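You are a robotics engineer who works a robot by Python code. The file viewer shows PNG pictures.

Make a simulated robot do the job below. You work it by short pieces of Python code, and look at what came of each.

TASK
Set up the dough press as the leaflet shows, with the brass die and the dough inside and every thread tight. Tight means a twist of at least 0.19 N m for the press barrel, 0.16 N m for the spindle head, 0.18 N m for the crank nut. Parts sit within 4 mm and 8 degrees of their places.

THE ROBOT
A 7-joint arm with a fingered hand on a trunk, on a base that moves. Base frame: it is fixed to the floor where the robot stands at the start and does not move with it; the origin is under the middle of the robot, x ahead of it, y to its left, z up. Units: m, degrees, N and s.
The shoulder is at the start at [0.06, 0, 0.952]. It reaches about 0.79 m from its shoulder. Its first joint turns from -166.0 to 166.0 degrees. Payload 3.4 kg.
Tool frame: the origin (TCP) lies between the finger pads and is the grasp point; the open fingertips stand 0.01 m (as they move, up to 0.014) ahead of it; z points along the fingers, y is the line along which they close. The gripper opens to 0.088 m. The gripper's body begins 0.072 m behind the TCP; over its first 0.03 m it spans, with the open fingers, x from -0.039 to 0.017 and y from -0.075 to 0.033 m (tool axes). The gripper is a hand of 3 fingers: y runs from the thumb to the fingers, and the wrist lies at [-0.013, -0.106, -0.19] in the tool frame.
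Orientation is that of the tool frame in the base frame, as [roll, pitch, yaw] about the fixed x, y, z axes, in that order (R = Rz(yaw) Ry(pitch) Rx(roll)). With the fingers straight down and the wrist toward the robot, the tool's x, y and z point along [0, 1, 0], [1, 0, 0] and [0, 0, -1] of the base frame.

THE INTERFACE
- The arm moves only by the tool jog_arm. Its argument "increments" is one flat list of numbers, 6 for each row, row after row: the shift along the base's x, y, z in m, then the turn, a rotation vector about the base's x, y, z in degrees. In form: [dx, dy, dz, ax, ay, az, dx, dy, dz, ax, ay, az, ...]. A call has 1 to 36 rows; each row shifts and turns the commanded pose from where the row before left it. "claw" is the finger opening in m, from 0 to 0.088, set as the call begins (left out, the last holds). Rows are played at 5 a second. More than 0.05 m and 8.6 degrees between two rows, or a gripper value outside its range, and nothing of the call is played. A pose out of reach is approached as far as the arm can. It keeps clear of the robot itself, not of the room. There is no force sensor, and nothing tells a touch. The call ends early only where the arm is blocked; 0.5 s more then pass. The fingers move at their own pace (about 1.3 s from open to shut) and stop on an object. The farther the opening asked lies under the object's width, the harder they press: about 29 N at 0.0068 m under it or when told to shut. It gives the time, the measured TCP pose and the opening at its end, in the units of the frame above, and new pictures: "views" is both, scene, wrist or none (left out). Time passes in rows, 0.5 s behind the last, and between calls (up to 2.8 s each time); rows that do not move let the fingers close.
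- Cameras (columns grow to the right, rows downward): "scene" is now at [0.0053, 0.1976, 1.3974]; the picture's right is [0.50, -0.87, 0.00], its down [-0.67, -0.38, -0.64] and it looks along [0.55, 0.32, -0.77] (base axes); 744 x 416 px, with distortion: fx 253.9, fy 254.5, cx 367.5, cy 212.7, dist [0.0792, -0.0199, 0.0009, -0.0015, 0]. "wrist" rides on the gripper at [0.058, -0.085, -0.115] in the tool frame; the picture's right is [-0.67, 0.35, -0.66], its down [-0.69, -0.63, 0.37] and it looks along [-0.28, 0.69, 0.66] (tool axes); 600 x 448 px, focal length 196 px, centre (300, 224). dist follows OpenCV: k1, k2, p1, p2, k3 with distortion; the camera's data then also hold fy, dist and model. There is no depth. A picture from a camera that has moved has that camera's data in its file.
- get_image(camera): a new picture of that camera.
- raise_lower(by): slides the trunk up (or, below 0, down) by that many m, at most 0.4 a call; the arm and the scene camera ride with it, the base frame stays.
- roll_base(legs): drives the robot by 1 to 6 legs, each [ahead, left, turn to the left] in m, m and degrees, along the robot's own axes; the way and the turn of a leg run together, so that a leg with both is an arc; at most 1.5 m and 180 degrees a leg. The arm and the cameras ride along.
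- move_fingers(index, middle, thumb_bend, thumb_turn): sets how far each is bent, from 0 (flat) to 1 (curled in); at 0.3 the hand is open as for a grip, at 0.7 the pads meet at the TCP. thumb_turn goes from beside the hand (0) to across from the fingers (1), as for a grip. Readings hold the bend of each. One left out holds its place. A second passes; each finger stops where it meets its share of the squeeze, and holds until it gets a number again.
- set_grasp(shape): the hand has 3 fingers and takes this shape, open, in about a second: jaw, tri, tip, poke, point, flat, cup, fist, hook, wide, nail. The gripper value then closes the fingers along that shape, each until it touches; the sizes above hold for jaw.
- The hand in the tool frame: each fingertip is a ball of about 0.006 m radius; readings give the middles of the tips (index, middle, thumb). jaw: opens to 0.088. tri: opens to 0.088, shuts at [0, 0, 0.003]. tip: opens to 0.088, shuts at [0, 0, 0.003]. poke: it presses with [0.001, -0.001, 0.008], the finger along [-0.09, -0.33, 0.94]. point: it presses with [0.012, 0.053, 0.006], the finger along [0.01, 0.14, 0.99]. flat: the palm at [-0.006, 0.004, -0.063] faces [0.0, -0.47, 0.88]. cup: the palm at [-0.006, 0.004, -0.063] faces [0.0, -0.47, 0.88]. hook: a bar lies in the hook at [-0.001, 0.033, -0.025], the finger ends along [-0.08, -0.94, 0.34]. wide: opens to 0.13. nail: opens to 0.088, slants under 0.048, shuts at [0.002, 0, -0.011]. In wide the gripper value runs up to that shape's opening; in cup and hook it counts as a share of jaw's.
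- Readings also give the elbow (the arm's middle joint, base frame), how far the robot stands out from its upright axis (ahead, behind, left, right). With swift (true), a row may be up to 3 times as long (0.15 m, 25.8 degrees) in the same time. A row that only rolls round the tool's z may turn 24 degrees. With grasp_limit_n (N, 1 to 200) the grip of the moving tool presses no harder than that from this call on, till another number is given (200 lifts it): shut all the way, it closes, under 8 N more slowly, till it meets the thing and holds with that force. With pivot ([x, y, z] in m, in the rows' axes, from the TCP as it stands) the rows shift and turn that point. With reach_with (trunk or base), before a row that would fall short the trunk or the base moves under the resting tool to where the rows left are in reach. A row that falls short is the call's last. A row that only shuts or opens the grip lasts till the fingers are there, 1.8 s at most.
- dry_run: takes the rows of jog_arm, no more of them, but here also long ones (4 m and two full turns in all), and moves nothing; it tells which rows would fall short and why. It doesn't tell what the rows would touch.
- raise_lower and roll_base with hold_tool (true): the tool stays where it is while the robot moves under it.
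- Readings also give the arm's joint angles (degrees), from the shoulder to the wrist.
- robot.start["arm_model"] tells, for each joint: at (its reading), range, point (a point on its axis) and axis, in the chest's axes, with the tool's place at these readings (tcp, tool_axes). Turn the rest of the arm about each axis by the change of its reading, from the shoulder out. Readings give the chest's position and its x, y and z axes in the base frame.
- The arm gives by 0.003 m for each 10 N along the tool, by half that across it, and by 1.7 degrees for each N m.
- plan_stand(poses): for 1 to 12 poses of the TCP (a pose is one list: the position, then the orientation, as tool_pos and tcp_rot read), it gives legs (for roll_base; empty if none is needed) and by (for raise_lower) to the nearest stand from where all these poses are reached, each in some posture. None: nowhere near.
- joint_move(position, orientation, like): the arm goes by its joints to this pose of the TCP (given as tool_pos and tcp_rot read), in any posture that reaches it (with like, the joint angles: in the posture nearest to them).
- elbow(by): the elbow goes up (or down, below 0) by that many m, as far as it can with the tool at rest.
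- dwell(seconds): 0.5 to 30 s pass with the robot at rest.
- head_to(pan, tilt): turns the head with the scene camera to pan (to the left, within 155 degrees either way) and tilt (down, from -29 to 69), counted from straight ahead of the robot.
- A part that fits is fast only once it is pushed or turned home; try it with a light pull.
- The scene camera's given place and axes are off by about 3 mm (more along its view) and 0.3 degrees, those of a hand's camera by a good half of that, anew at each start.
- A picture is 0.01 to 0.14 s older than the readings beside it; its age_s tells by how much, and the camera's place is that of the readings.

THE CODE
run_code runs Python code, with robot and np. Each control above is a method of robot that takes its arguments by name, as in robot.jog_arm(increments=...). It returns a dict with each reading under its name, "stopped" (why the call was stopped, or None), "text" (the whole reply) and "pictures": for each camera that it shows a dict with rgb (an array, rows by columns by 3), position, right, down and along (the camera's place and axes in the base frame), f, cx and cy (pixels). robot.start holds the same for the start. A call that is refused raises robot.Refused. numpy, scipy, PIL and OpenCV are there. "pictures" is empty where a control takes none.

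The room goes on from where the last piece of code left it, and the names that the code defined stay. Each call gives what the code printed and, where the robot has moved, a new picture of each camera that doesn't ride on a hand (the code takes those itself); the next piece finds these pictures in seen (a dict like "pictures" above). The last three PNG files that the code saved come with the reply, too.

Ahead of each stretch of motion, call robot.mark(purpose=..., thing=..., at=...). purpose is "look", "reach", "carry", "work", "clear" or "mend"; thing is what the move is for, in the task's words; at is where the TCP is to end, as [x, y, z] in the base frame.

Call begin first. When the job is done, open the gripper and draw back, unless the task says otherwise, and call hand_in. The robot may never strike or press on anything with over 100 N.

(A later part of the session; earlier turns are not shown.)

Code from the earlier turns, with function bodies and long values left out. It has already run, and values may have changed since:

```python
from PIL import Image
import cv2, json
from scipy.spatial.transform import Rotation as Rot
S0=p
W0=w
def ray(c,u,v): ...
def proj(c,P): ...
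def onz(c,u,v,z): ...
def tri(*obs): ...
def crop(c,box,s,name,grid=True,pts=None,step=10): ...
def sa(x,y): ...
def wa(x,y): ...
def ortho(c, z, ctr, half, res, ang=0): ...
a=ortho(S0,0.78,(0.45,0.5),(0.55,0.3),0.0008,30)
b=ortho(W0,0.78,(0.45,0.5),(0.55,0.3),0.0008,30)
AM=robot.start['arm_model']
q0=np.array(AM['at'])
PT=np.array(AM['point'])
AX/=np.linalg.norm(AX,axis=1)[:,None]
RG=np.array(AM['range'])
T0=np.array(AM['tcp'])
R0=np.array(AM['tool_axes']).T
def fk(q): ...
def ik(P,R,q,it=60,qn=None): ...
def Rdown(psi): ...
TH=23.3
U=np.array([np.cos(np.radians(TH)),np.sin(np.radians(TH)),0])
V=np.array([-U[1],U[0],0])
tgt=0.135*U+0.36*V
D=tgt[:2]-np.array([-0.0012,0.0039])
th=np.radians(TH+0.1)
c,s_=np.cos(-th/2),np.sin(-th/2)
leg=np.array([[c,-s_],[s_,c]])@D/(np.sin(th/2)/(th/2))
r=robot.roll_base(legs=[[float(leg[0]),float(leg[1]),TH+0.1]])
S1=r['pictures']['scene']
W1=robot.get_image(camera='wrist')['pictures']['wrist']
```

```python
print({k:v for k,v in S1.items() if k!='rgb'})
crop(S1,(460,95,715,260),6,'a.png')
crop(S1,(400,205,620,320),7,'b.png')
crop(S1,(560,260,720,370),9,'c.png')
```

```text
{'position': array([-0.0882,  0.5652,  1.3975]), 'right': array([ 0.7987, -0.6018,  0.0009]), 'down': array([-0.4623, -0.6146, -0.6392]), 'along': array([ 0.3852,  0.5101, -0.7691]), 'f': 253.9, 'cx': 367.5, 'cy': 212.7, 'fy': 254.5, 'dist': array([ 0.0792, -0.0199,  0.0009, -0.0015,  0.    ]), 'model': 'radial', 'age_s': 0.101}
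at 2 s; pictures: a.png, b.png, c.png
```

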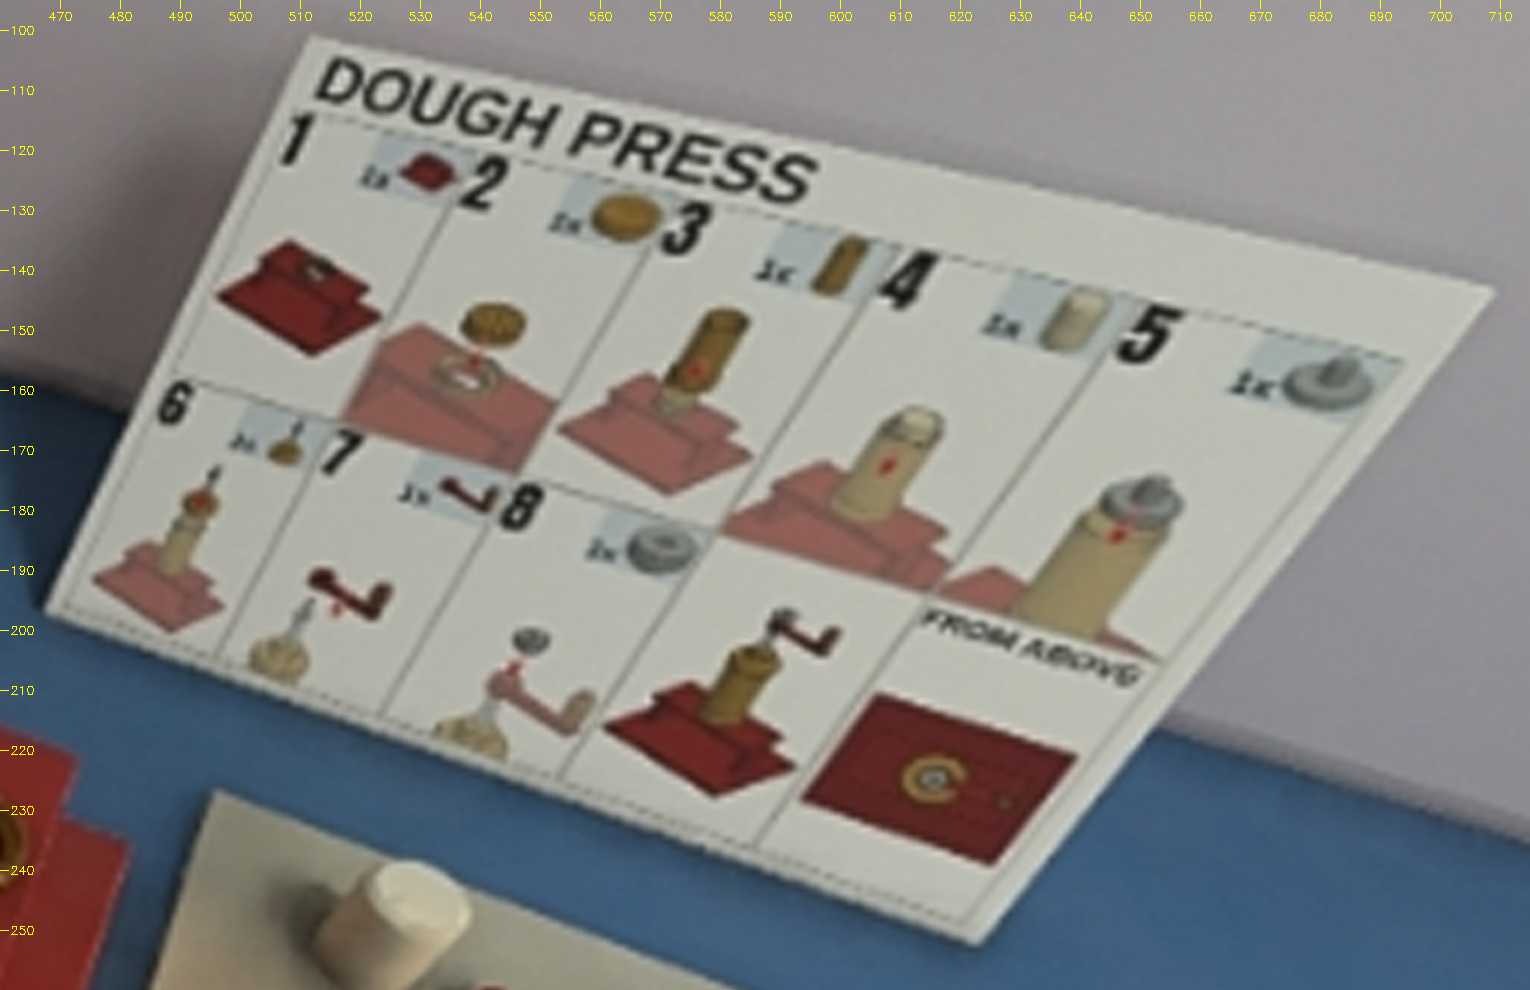

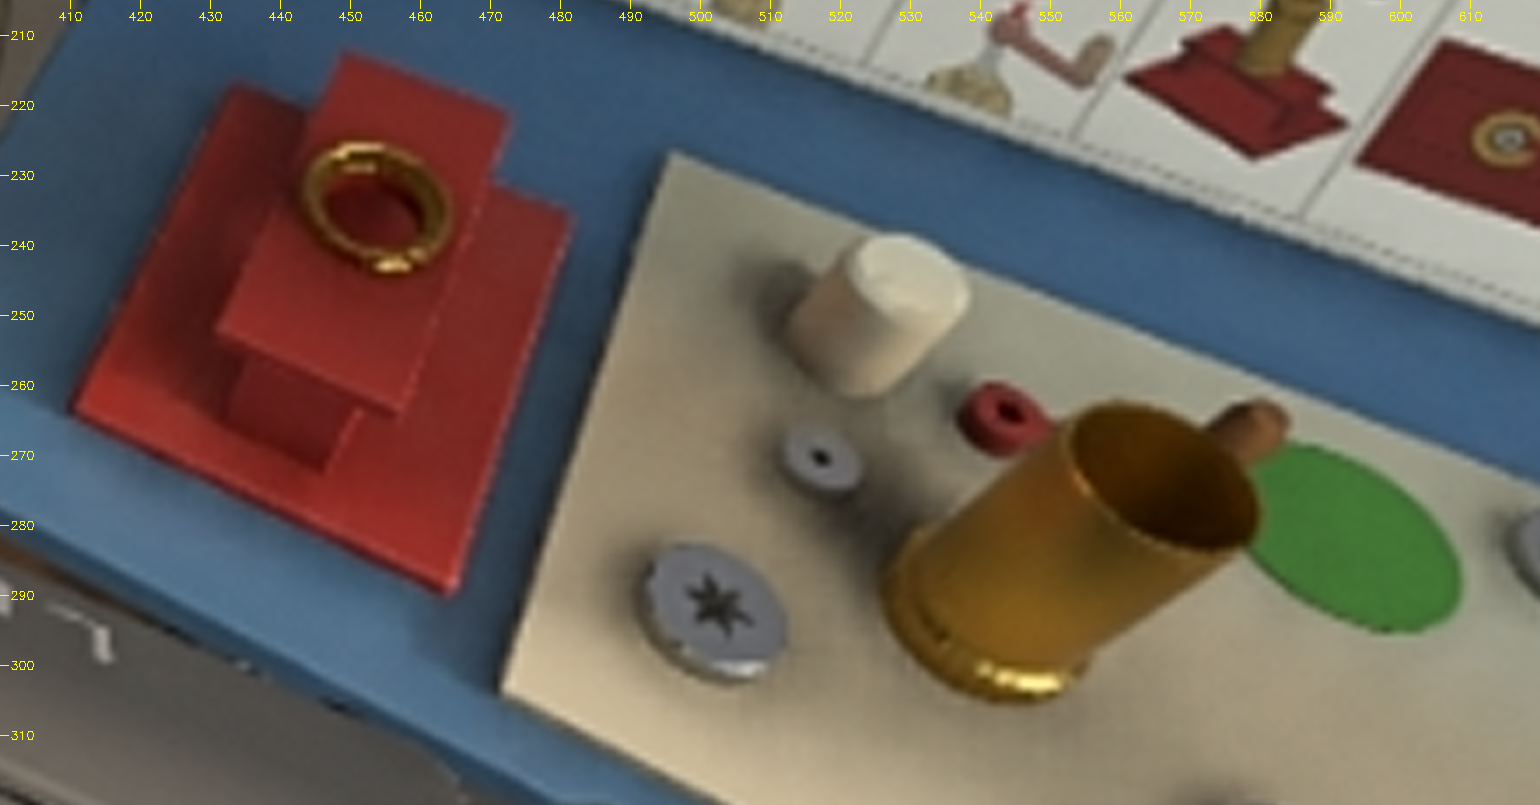

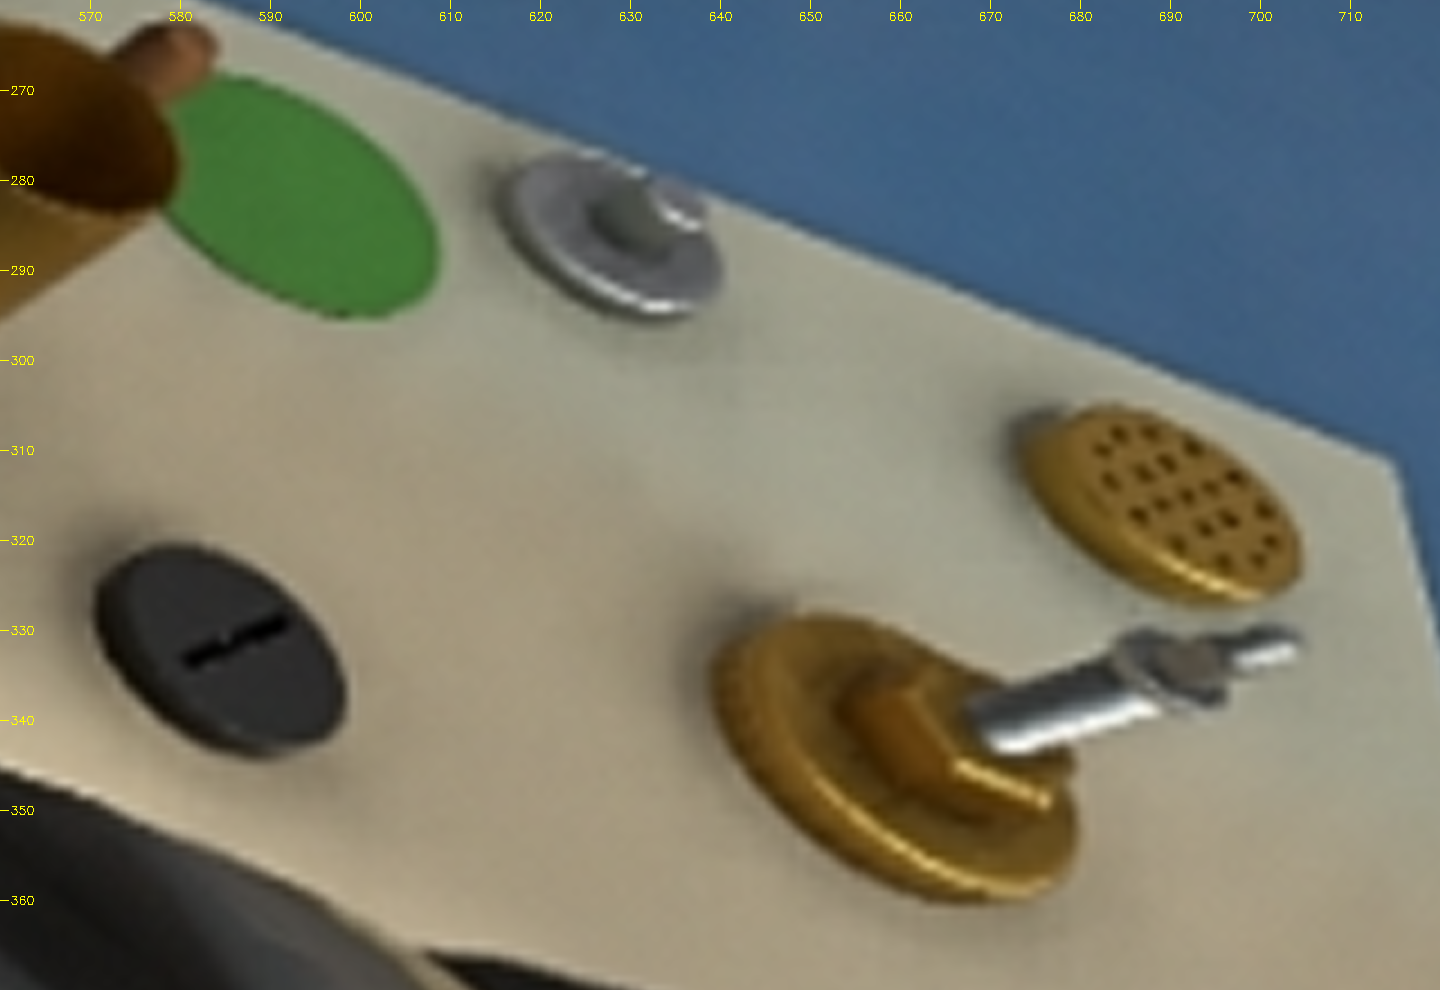

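```python
def w2(x,y): return (W0,110+x/7,90+y/7)
def sb(x,y): return (S1,400+x/7,205+y/7)
def sc(x,y): return (S1,560+x/9,260+y/9)
L={'mat bl':[sb(673,150),sa(504,739),w2(473,52)],
'mat fl':[sb(499,692),w2(104,541)],
'mat br':[sc(1396,461),sa(1313,805),w2(1384,663)],
'green':[sb(1346,537),sa(892,840),w2(991,500)],
'die top':[sc(1185,497),sa(1217,840),w2(1308,668)],
'sp tip':[sc(1282,645),sa(1128,864),w2(1315,683)],
'sp collar':[sc(1172,668),sa(1121,895)],
'ring':[sb(378,205),sa(208,807),wa(187,132)],
'barrel top':[sb(1165,476),sa(660,810),w2(812,330)],
'dough top':[sb(907,277),sa(595,758),w2(665,183)],
'nut':[sb(821,457),sa(575,889),w2(568,361)],
'star':[sb(717,606),w2(413,469)],
'plunger top':[sc(681,205),sa(1022,786),w2(1160,516)],
'handle top':[sb(1268,418),sa(813,778),w2(945,380)],
'st top bl':[sb(346,51),sa(203,720),wa(189,81)],
'st top br':[sb(513,112),sa(325,729),wa(274,137)],
'st top fr':[sb(402,412),wa(188,212)],
'st top fl':[sb(218,326),wa(73,151)],
'st base br':[sb(575,215),sa(432,797),wa(314,205)],
'st base fr':[sb(455,590),wa(236,300)],
}
for n,o in L.items():
    P,e=tri(*o);print(n,P,e,'uv',round(P@U,4),round(P@V,4))
```

```text
mat bl [0.5009 0.702  0.775 ] [0.0011, 0.0018, 0.0025] uv 0.7377 0.4466
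mat fl [0.2603 0.5993 0.7661] [0.0027, 0.0027] uv 0.4761 0.4475
mat br [0.6849 0.2669 0.776 ] [0.0007, 0.0009, 0.0015] uv 0.7346 -0.0258
green [0.5378 0.4611 0.778 ] [0.0009, 0.0008, 0.001] uv 0.6763 0.2107
die top [0.6178 0.3016 0.7872] [0.0016, 0.0014, 0.0021] uv 0.6867 0.0326
sp tip [0.4967 0.3169 0.8734] [0.0008, 0.0008, 0.0012] uv 0.5815 0.0946
sp collar [0.4983 0.3174 0.8509] [0.0001, 0.0001] uv 0.5832 0.0944
ring [0.3264 0.7356 0.8481] [0.0024, 0.0017, 0.0027] uv 0.5907 0.5465
barrel top [0.4071 0.5186 0.8862] [0.001, 0.0008, 0.0004] uv 0.579 0.3152
dough top [0.4677 0.6056 0.8296] [0.0013, 0.0006, 0.0015] uv 0.6691 0.3712
nut [0.4108 0.5836 0.79  ] [0.0021, 0.0016, 0.002] uv 0.6082 0.3735
star [0.3337 0.5728 0.7873] [0.0025, 0.0025] uv 0.533 0.3941
plunger top [0.5876 0.4067 0.8041] [0.0005, 0.0005, 0.0006] uv 0.7005 0.1411
handle top [0.523  0.5032 0.8177] [0.0008, 0.0007, 0.0004] uv 0.6794 0.2553
st top bl [0.3827 0.7975 0.8356] [0.0011, 0.0022, 0.0032] uv 0.6669 0.5811
st top br [0.4093 0.7364 0.8368] [0.0012, 0.0023, 0.0034] uv 0.6672 0.5144
st top fr [0.2756 0.677  0.8337] [0.0025, 0.0025] uv 0.5209 0.5128
st top fl [0.2517 0.7406 0.8298] [0.0024, 0.0024] uv 0.5241 0.5807
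st base br [0.4403 0.7057 0.7737] [0.001, 0.0023, 0.0033] uv 0.6835 0.474
st base fr [0.2756 0.6315 0.7711] [0.0033, 0.0033] uv 0.5029 0.471
at 2 s; pictures: none, as the robot has not moved
```

```python
LOG=[];PICS={'S0':S0,'W0':W0,'S1':S1,'W1':W1}
def pose_of(r): return np.array(r['tool_pos']),Rot.from_euler('xyz',r['tcp_rot'],degrees=True).as_matrix()
def psi_of(R): return np.degrees(np.arctan2(R[1,1],R[0,1]))
LAST=r
CP,CR=pose_of(r)
def make_rows(wps,step=0.04,astep=7.5,ease=True,P0=None,R0_=None,minrows=1):
    P=CP.copy() if P0 is None else P0.copy();R=CR.copy() if R0_ is None else R0_.copy()
    segs=[]
    for Pn,Rn in wps:
        Pn=np.array(Pn,float);rv=Rot.from_matrix(Rn@R.T).as_rotvec()
        L=max(np.linalg.norm(Pn-P)/step,np.degrees(np.linalg.norm(rv))/astep,1e-6)
        segs.append((P,R,Pn-P,rv,L));P,R=Pn,Rn
    tot=sum(s[4] for s in segs);n=max(minrows,int(np.ceil(tot)))
    if ease and n>=3:
        w=np.ones(n+1);w[0]=w[-1]=0.5
    else: w=np.ones(n)
    ss=np.cumsum(w)/w.sum()*tot
    rows=[];Pp,Rp=segs[0][0],segs[0][1]
    for s in ss:
        for k,(Pa,Ra,dP,rv,L) in enumerate(segs):
            if s<=L+1e-9 or k==len(segs)-1: f=min(s/L,1);break
            s-=L
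        Pn=Pa+f*dP;Rn=Rot.from_rotvec(rv*f).as_matrix()@Ra
        rows.append(np.r_[Pn-Pp,np.degrees(Rot.from_matrix(Rn@Rp.T).as_rotvec())]);Pp,Rp=Pn,Rn
    return np.array(rows)
def brief(r):
    P,R=pose_of(r)
    print('t',r['time'],'pos',P,'psi %.1f'%psi_of(R),'rot',r['tcp_rot'],'w',r['width'],'stop',r['stopped'],'\n   err mm',((P-CP)*1000).round(1),'rot err',np.degrees(Rot.from_matrix(R@CR.T).as_rotvec()).round(2),'q',r['joint angles'],'\n   tips',r['fingertips'],'bend',r['bend'])
def jog(rows,quiet=False,**kw):
    global CP,CR,LAST
    rows=np.array(rows,float).reshape(-1,6)
    r=robot.jog_arm(increments=[float(x) for x in rows.ravel()],**kw)
    for w in rows:
        CP=CP+w[:3];CR=Rot.from_rotvec(np.radians(w[3:])).as_matrix()@CR
    LAST=r;LOG.append(r)
    if not quiet: brief(r)
    if r['stopped']: print(r['text'])
    return r
def go(wps,step=0.04,astep=7.5,ease=True,minrows=1,**kw):
    return jog(make_rows(wps,step,astep,ease,minrows=minrows),**kw)
def dry(wps,step=0.04,astep=7.5):
    print(robot.dry_run(increments=[float(x) for x in make_rows(wps,step,astep).ravel()])['text'])
def snap(name,cam='wrist'):
    c=robot.get_image(camera=cam)['pictures'][cam];c['tool']=pose_of(LAST);c['tips']=np.array(LAST['fingertips']);PICS[name]=c;return c
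def show(c,name='w.png',s=2.4):
    h,w=c['rgb'].shape[:2];crop(c,(0,0,w,h),s,name,step=50)
A=([0.33,0.53,1.0],Rdown(-5));B=([0.618,0.302,0.85],Rdown(-50))
dry([A,([0.56,0.35,0.93],Rdown(-45)),B,([0.618,0.302,0.785],Rdown(-50))])
robot.mark(purpose='reach',thing='brass die',at=[0.618,0.302,0.785])
go([A],step=0.045,claw=0.07)
show(snap('W2'))
```

```text
every row is in reach
fingertips at the last pose, as now bent (base frame): [[0.654, 0.268, 0.783], [0.643, 0.258, 0.782], [0.586, 0.341, 0.784]]
t 6.0 pos [0.333  0.5281 1.0032] psi -5.1 rot [179.9, 0.0, 84.9] w 0.0707 stop None 
   err mm [ 3.  -1.9  3.2] rot err [-0.01 -0.1  -0.1 ] q [-69.7, -40.7, -38.5, 125.1, -59.1, 75.6, 72.3] 
   tips [[0.0058, 0.0405, 0.0046], [-0.0088, 0.041, 0.0036], [0.0001, -0.0417, 0.0025]] bend [0.38, 0.38, 0.38, 0.98]
at 6 s; pictures: scene, w.png
```

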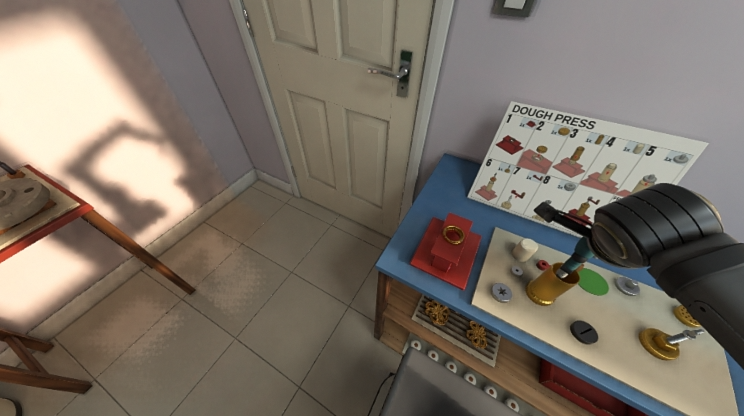

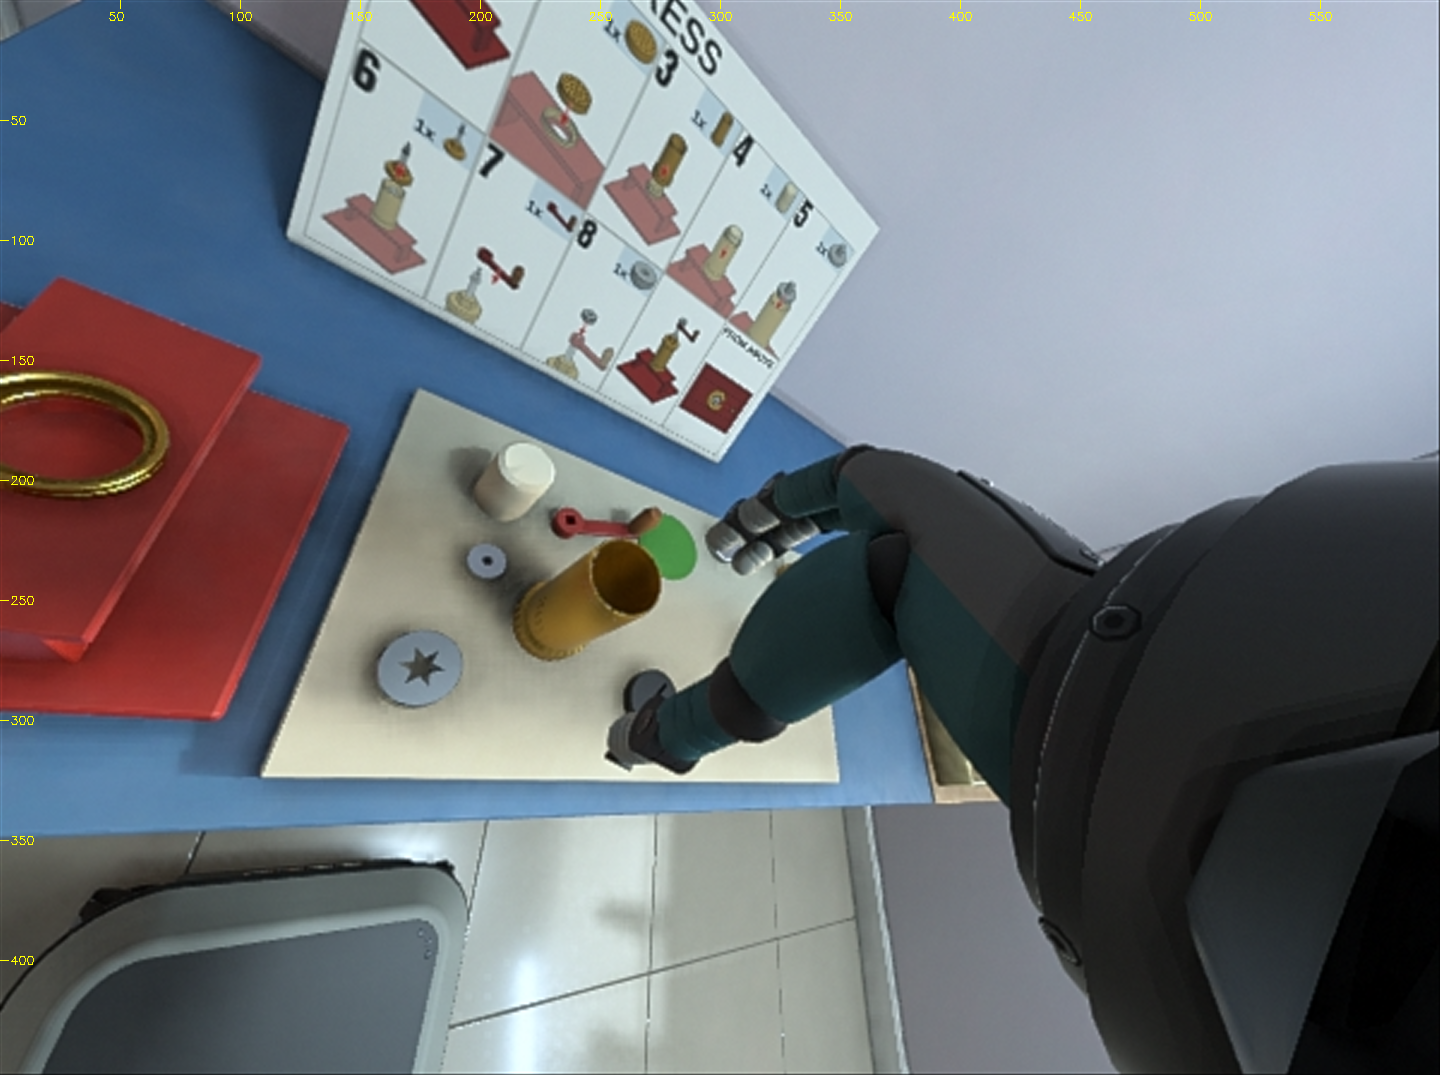

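```python
print(LAST['text'])
W2=PICS['W2'];P,R=pose_of(LAST)
print(R.T@(W2['position']-P),R.T@np.stack([W2['right'],W2['down'],W2['along']],1),W2['age_s'])
P,R=pose_of(robot.start);print(R.T@(W0['position']-P),R.T@np.stack([W0['right'],W0['down'],W0['along']],1))
P,R=pose_of(r);print(R.T@(W1['position']-P))
def fkbase(r):
    p,R,_,_=fk(np.array(r['joint angles']));C=np.array(r['chest axes']).T
    return np.array(r['chest position'])+C@p,C@R
for x in (robot.start,r,LAST): print(fkbase(x)[0],x['tool_pos'])
S2=seen['scene'];PICS['S2']=S2;print(S2['position'],S1['position'])
g=robot.get_image(camera='wrist');print(g['text'],g['taken'],g['pictures']['wrist']['position'],W2['position'])
crop(W2,(150,170,310,300),9,'a.png');crop(W2,(0,130,100,230),12,'b.png');crop(W2,(110,0,370,200),6,'c.png')
```

```text
time: 6.0
tool_pos: [0.333, 0.5281, 1.0032]
tcp_rot: [179.9, 0.0, 84.9]
width: 0.0707
shape: jaw
bend: [0.38, 0.38, 0.38, 0.98]
fingertips: [[0.0058, 0.0405, 0.0046], [-0.0088, 0.041, 0.0036], [0.0001, -0.0417, 0.0025]]
joint angles: [-69.7, -40.7, -38.5, 125.1, -59.1, 75.6, 72.3]
elbow: [0.0694, 0.2582, 1.1676]
joints allow a turn about the tool's z of: [120.0, -170.0]
trunk travel left (down, up): [-0.425, 0.165]
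robot x, y, heading: [-0.0162, 0.3813, 23.1]
stands out: [0.431, 0.258, 0.269, 0.264]
chest position: [-0.0152, 0.3819, 0.9515]
chest axes: [[0.9195, 0.3931, 0.0007], [-0.3931, 0.9195, -0.0003], [-0.0007, 0.0001, 1.0]]
head pan, tilt: [29.8, 50.3]
[ 0.0587 -0.0874 -0.1154] [[-0.6708 -0.6848 -0.285 ]
 [ 0.3476 -0.6297  0.6948]
 [-0.6552  0.367   0.6603]] 0.106
[ 0.0575 -0.0848 -0.116 ] [[-0.671  -0.6855 -0.2826]
 [ 0.3479 -0.6276  0.6965]
 [-0.6547  0.3691  0.6596]]
[ 0.0577 -0.0848 -0.1159]
[0.127  0.343  1.0934] [0.1272, 0.3441, 1.092]
[-0.0312  0.746   1.0935] [-0.0333, 0.747, 1.0931]
[0.3346 0.5288 1.0028] [0.333, 0.5281, 1.0032]
[-0.0875  0.5651  1.3977] [-0.0882  0.5652  1.3975]
taken  [0.251  0.5944 1.1184] [0.251  0.5944 1.1184]
at 6 s; pictures: a.png, b.png, c.png
```

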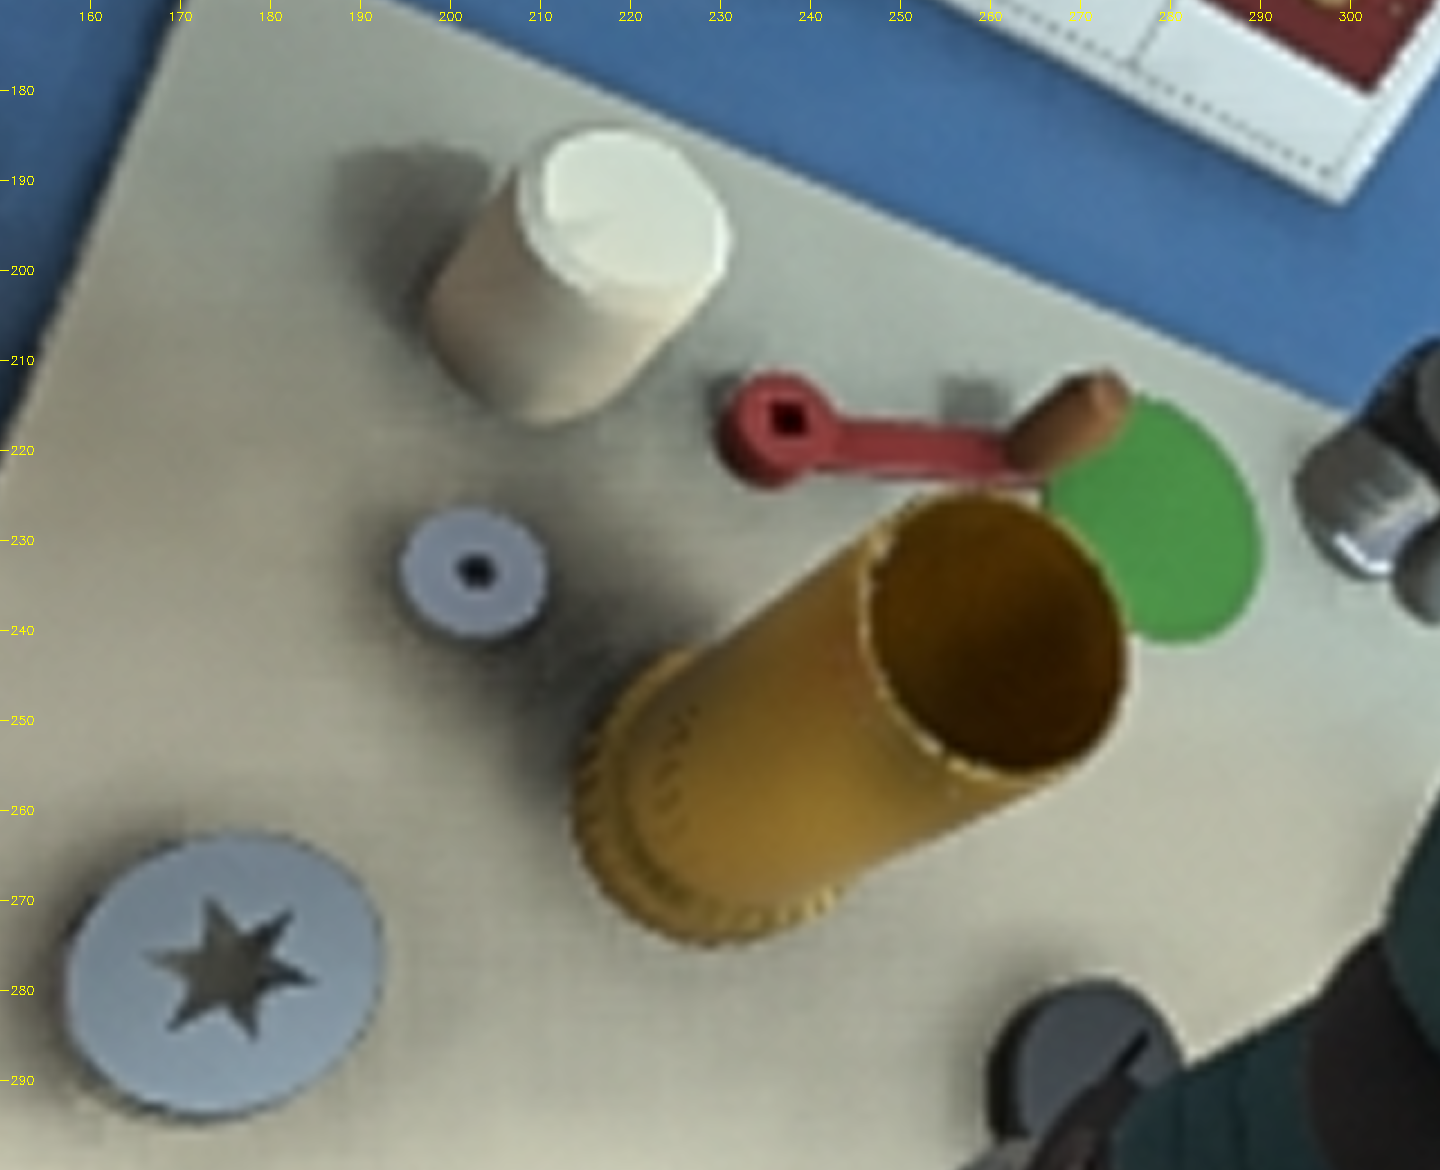

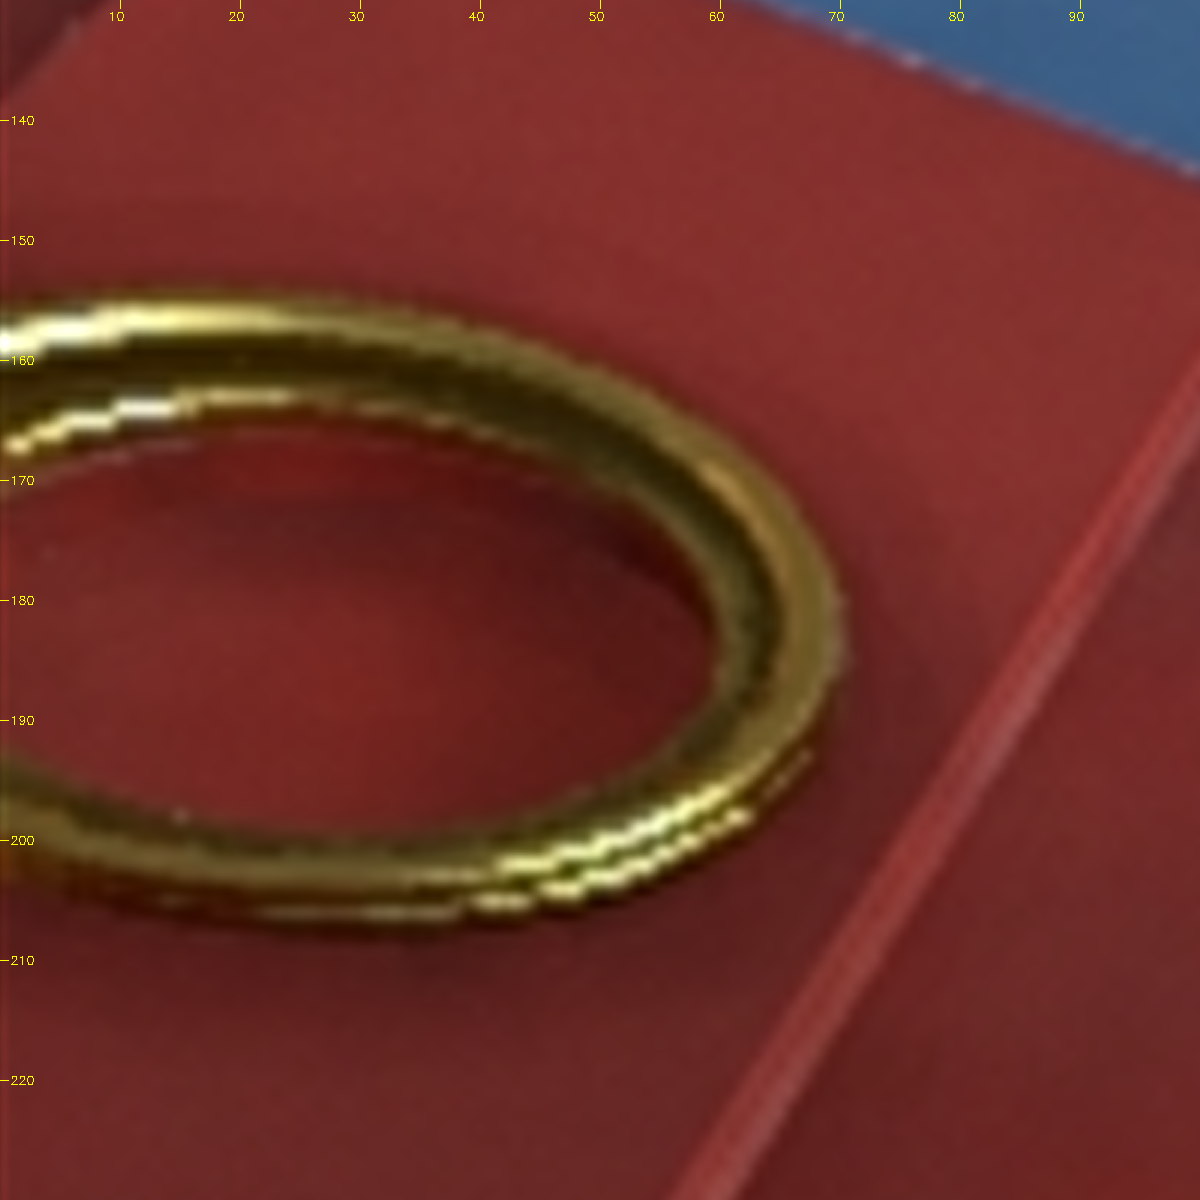

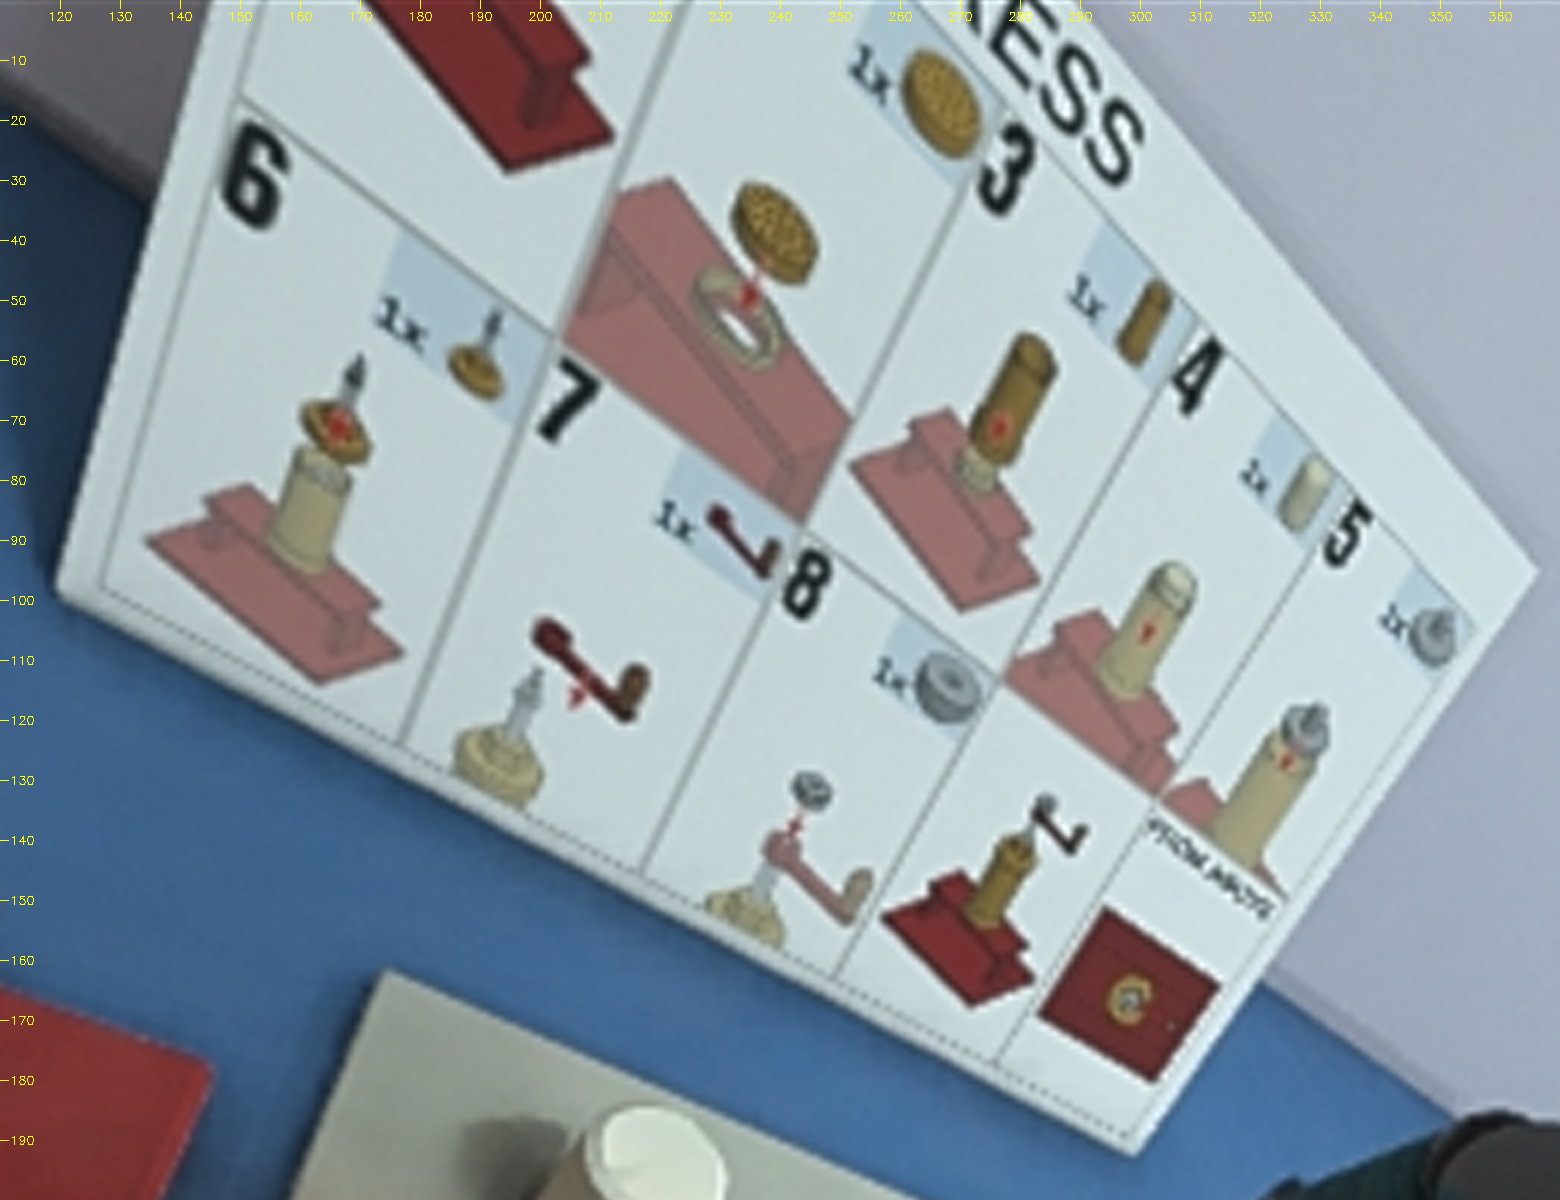

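```python
P,R=pose_of(robot.start)
CAM_T=np.array([0.0576,-0.0848,-0.116]);CAM_R=R.T@np.stack([W0['right'],W0['down'],W0['along']],1)
u_,_,v_=np.linalg.svd(CAM_R);CAM_R=u_@v_
def camR(c):
    u,_,v=np.linalg.svd(np.stack([c['right'],c['down'],c['along']],1));return u@v
def toolc(c):
    R=camR(c)@CAM_R.T;return c['position']-R@CAM_T,R
def snap(name,cam='wrist'):
    c=robot.get_image(camera=cam)['pictures'][cam];c['tips']=np.array(LAST['fingertips']);c['cmd']=(CP.copy(),CR.copy());c['cam']=cam;PICS[name]=c
    if cam=='wrist':
        P,R=toolc(c);print(name,'rest pose',P,'psi %.2f'%psi_of(R),'err mm',((P-CP)*1000).round(1),'rot err',np.degrees(Rot.from_matrix(R@CR.T).as_rotvec()).round(2))
    return c
go([([0.56,0.35,0.94],Rdown(-45)),([0.605,0.312,0.89],Rdown(-50)),([0.618,0.302,0.835],Rdown(-50))],step=0.04)
show(snap('W3'))
```

```text
t 9.0 pos [0.6192 0.3019 0.8367] psi -50.1 rot [179.8, 0.1, 39.9] w 0.0708 stop None 
   err mm [ 1.2 -0.1  1.7] rot err [-0.22 -0.05 -0.1 ] q [-122.5, -55.8, -125.1, 70.1, -82.6, 65.2, 81.9] 
   tips [[0.0058, 0.0405, 0.0046], [-0.0088, 0.041, 0.0036], [0.0001, -0.0417, 0.0025]] bend [0.38, 0.38, 0.38, 0.98]
W3 rest pose [0.6204 0.303  0.8365] psi -50.18 err mm [2.4 1.  1.5] rot err [-0.18  0.04 -0.18]
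at 9 s; pictures: scene, w.png
```

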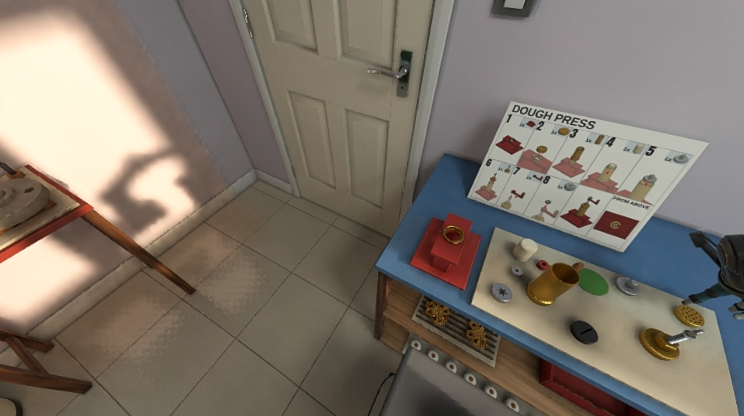

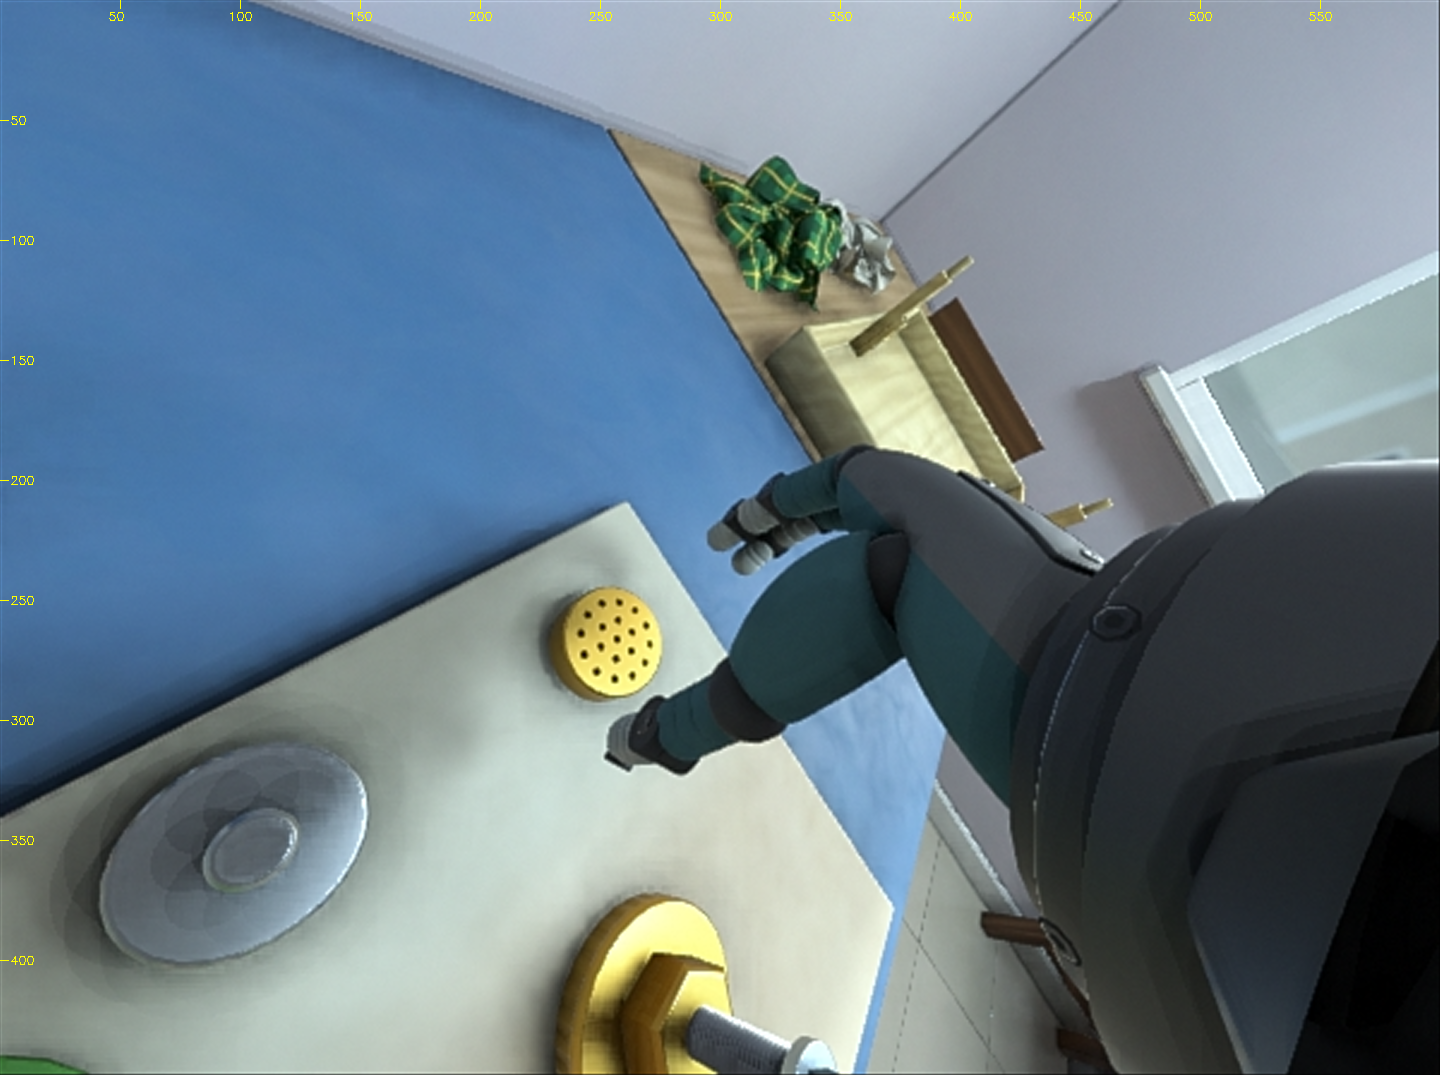

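```python
print([ (k,LAST[k]) for k in ('elbow','chest position')]); print(LAST['text'])
PICS['S3']=seen['scene'];W3=PICS['W3']
from scipy.optimize import least_squares
from scipy.ndimage import map_coordinates
MOUNT={'S':np.zeros(6),'W':np.zeros(6)}
def kind(c): return 'S' if 'dist' in c else 'W'
def cal(c,m=None,e=None):
    m=MOUNT[kind(c)] if m is None else m
    if e is not None: m=m+e
    R=camR(c);d=dict(c);d['position']=c['position']+R@m[:3];R=R@Rot.from_rotvec(m[3:]).as_matrix()
    d['right'],d['down'],d['along']=R.T;return d
def samp(c,uv):
    im=c['rgb'].astype(float);return np.stack([map_coordinates(im[...,k],[uv[...,1],uv[...,0]],order=1,mode='nearest') for k in range(3)],-1)
def find_edge(c,P,Pout,rng=3,fn=None,thr=8):
    # P model points, Pout points slightly outward along the normal ; returns uv, normal, ok, inside colour, outside colour
    uv=proj(c,P);t=np.gradient(uv,axis=0);n=np.stack([t[:,1],-t[:,0]],1);n/=np.linalg.norm(n,axis=1)[:,None]+1e-12
    n*=np.sign(((proj(c,Pout)-uv)*n).sum(1))[:,None]
    s=np.arange(-rng-1,rng+1.01,0.25)
    col=samp(c,uv[:,None]+s[None,:,None]*n[:,None])
    if fn is None: g=np.linalg.norm(col[:,4:]-col[:,:-4],axis=2)
    else:
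        f=fn(col);g=f[:,:-4]-f[:,4:]
    s2=s[2:-2];k=g.argmax(1);off=np.zeros(len(k))
    for i,j in enumerate(k):
        lo,hi=max(j-4,0),min(j+5,len(s2));w=np.clip(g[i,lo:hi]-0.5*g[i,j],0,None);off[i]=(w*s2[lo:hi]).sum()/(w.sum()+1e-9)
    e=uv+off[:,None]*n;h,w=c['rgb'].shape[:2]
    ok=(g.max(1)>thr)&(k>1)&(k<len(s2)-2)&(e[:,0]>2)&(e[:,0]<w-3)&(e[:,1]>2)&(e[:,1]<h-3)&((P-c['position'])@c['along']>0.02)
    if 'dist' in c:
        X=P-c['position'];ok&=(X@c['along'])/np.linalg.norm(X,axis=1)>0.5
    return e,n,ok,samp(c,e-2*n),samp(c,e+2*n)
def circ(x,y,z,r,a): return np.stack([x+r*np.cos(a),y+r*np.sin(a),z+0*a],1)
def matpts(g,side,t,o=0):
    x,y,th,a,b,z=g[:6];u=np.array([np.cos(th),np.sin(th),0]);v=np.array([-u[1],u[0],0]);C=np.array([x,y,z])
    if side<2: return C+(1-2*side)*(a+o)*u+t[:,None]*b*v
    return C+(5-2*side)*(b+o)*v+t[:,None]*a*u
G=np.array([0.4724,0.4335,np.radians(23.1),0.1305,0.236,0.775,0.5378,0.4611,0.035])
isblue=lambda c:(c[:,2]>1.35*c[:,0])&(c[:,2]>70)&(c[:,2]>1.15*c[:,1])
def ismat(c): return (c.min(1)>95)&(c[:,2]<1.15*c[:,0])&(c[:,0]<1.15*c[:,1])
def run_ba(names,iters=3,rng=4,verbose=True):
    global G,EE
    EE={n:np.zeros(6) for n in names}
    for it in range(iters):
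        obs=[]
        for n in names:
            c=cal(PICS[n],e=EE[n])
            for side in range(4):
                t=np.linspace(-.97,.97,90 if side<2 else 50)
                e,nn,ok,ci,co=find_edge(c,matpts(G,side,t),matpts(G,side,t,.002),rng if it==0 else 2.5,fn=lambda c:c[...,0])
                ok&=isblue(co)&ismat(ci)
                if ok.sum()>3: obs.append((n,side,t[ok],e[ok],nn[ok]))
            a=np.linspace(0,2*np.pi,50)
            e,nn,ok,ci,co=find_edge(c,circ(G[6],G[7],G[5],G[8],a),circ(G[6],G[7],G[5],G[8]+.002,a),rng if it==0 else 2.5,fn=lambda c:-c[...,0])
            ok&=(ci[:,1]>1.4*ci[:,0])&(ci[:,1]>1.4*ci[:,2])&ismat(co)
            if ok.sum()>3: obs.append((n,4,a[ok],e[ok],nn[ok]))
        def res(x,split=False):
            g=x[:9];m={'S':x[9:15],'W':x[15:21]};out=[];cs={}
            for i,n in enumerate(names): cs[n]=cal(PICS[n],m[kind(PICS[n])],x[23+6*i:29+6*i])
            for n,side,t,e,nn in obs:
                P=matpts(g,side,t) if side<4 else circ(g[6],g[7],g[5],g[8],t)
                b=0 if side==4 else (x[21] if n[0]=='S' else x[22])
                out.append((((proj(cs[n],P)-e)*nn).sum(1)+b)/0.5)
            if split: return out
            out+=[x[9:12]/.003,x[12:15]/np.radians(.3),x[15:18]/.0018,x[18:21]/np.radians(.22),x[21:23]/0.3]
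            E=x[23:].reshape(-1,6);out+=[(E[:,:3]/.0005).ravel(),(E[:,3:]/np.radians(.05)).ravel()]
            return np.concatenate(out)
        x0=np.r_[G,MOUNT['S'],MOUNT['W'],0,0,np.concatenate([EE[n] for n in names])]
        sol=least_squares(res,x0,loss='soft_l1',f_scale=2,x_scale=np.r_[np.ones(21)*1e-3,.3,.3,np.ones(6*len(names))*1e-3])
        x=sol.x;G=x[:9];MOUNT['S']=x[9:15];MOUNT['W']=x[15:21]
        for i,n in enumerate(names): EE[n]=x[23+6*i:29+6*i]
    sd=np.sqrt(np.diag(np.linalg.inv(sol.jac.T@sol.jac)))
    print('G',G,'th',np.degrees(G[2]),'sd z',sd[5],'bias',x[21:23])
    for k,i in (('S',9),('W',15)): print(k,'mm',(MOUNT[k][:3]*1e3).round(2),'deg',np.degrees(MOUNT[k][3:]).round(3),'sd',(sd[i:i+3]*1e3).round(2),np.degrees(sd[i+3:i+6]).round(3))
    if verbose:
        rs=res(x,True)
        for n in names: print(n,(EE[n][:3]*1e3).round(2),np.degrees(EE[n][3:]).round(3),[(o[1],len(q),round(float(q.mean()*.5),2),round(float(q.std()*.5),2)) for o,q in zip(obs,rs) if o[0]==n])
run_ba(['S0','S1','S2','S3','W0','W1','W2','W3'])
```

```text
[('elbow', [0.2445, 0.3022, 1.0847]), ('chest position', [-0.016, 0.3819, 0.9526])]
time: 9.0
tool_pos: [0.6192, 0.3019, 0.8367]
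tcp_rot: [179.8, 0.1, 39.9]
width: 0.0708
shape: jaw
bend: [0.38, 0.38, 0.38, 0.98]
fingertips: [[0.0058, 0.0405, 0.0046], [-0.0088, 0.041, 0.0036], [0.0001, -0.0417, 0.0025]]
joint angles: [-122.5, -55.8, -125.1, 70.1, -82.6, 65.2, 81.9]
elbow: [0.2445, 0.3022, 1.0847]
joints allow a turn about the tool's z of: [40.0, -100.0]
trunk travel left (down, up): [-0.425, 0.165]
robot x, y, heading: [-0.0162, 0.3813, 23.1]
stands out: [0.597, 0.258, 0.268, 0.387]
chest position: [-0.016, 0.3819, 0.9526]
chest axes: [[0.9195, 0.3932, 0.0001], [-0.3932, 0.9195, 0.0001], [-0.0001, -0.0001, 1.0]]
head pan, tilt: [29.8, 50.3]
G [0.4779 0.4308 0.4028 0.1345 0.239  0.768  0.5485 0.4614 0.0367] th 23.077336651415944 sd z 0.0019099797566006491 bias [0.2007 0.1724]
S mm [2.7  1.74 3.37] deg [ 0.088  0.117 -0.101] sd [1.35 1.79 1.77] [0.096 0.079 0.079]
W mm [ 1.27  1.52 -1.53] deg [-0.059  0.012 -0.033] sd [1.51 1.25 1.51] [0.077 0.087 0.078]
S0 [ 0.06 -0.13 -0.1 ] [ 0.014  0.016 -0.014] [(0, 87, -0.07, 0.45), (1, 8, -0.14, 0.09), (2, 24, 0.09, 0.11), (3, 50, 0.0, 0.16), (4, 45, 0.05, 0.13)]
S1 [-0.16 -0.04  0.13] [ 0.002 -0.026 -0.016] [(0, 85, -0.01, 0.2), (2, 5, -0.03, 0.11), (3, 41, 0.01, 0.13), (4, 35, -0.08, 0.14)]
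S2 [0.12 0.14 0.05] [-0.01   0.005  0.016] [(0, 62, 0.0, 0.23), (2, 4, -0.21, 0.08), (3, 23, -0.02, 0.13), (4, 35, -0.05, 0.15)]
S3 [ 0.04  0.09 -0.  ] [-0.003  0.007  0.011] [(0, 65, 0.0, 0.28), (3, 41, -0.01, 0.15), (4, 15, 0.0, 0.2)]
W0 [ 0.01  0.27 -0.66] [-0.026  0.007 -0.077] [(0, 64, -0.1, 0.36), (1, 80, -0.03, 0.12), (2, 50, 0.05, 0.06), (3, 37, 0.12, 0.19), (4, 43, 0.1, 0.17)]
W1 [-0.05  0.18 -0.02] [-0.02  -0.006  0.016] [(0, 5, -0.02, 0.13), (1, 76, 0.01, 0.1), (2, 5, -0.12, 0.12), (3, 42, -0.04, 0.38)]
W2 [ 0.2  -0.87  0.74] [0.074 0.002 0.059] [(0, 62, 0.04, 0.12), (1, 90, 0.01, 0.16), (2, 13, -0.16, 0.13), (3, 15, -0.12, 0.14), (4, 28, -0.07, 0.19)]
W3 [-0.06  0.34 -0.13] [-0.018 -0.002 -0.007] [(0, 10, -0.01, 0.07), (1, 13, 0.02, 0.12), (3, 40, -0.01, 0.13)]
at 9 s; pictures: none, as the robot has not moved
```

```python
def C(n): return cal(PICS[n],e=EE.get(n))
def tipcircles(n,rad=0.006):
    c=C(n);P,R=toolc(PICS[n]);out=[]
    for t in PICS[n]['tips']:
        X=P+R@t;d=X-c['position'];d/=np.linalg.norm(d);a=np.cross(d,[0,0,1]);a/=np.linalg.norm(a);b=np.cross(d,a)
        an=np.linspace(0,2*np.pi,40);out.append(proj(c,X+rad*(np.cos(an)[:,None]*a+np.sin(an)[:,None]*b)))
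    return np.vstack(out)
AN=np.linspace(0,2*np.pi,73)
crop(W3,(215,200,335,330),10,'a.png',pts=tipcircles('W3'))
crop(W3,(200,360,360,448),9,'b.png')
crop(W3,(30,300,170,410),9,'c.png')
```

```text
at 9 s; pictures: a.png, b.png, c.png
```

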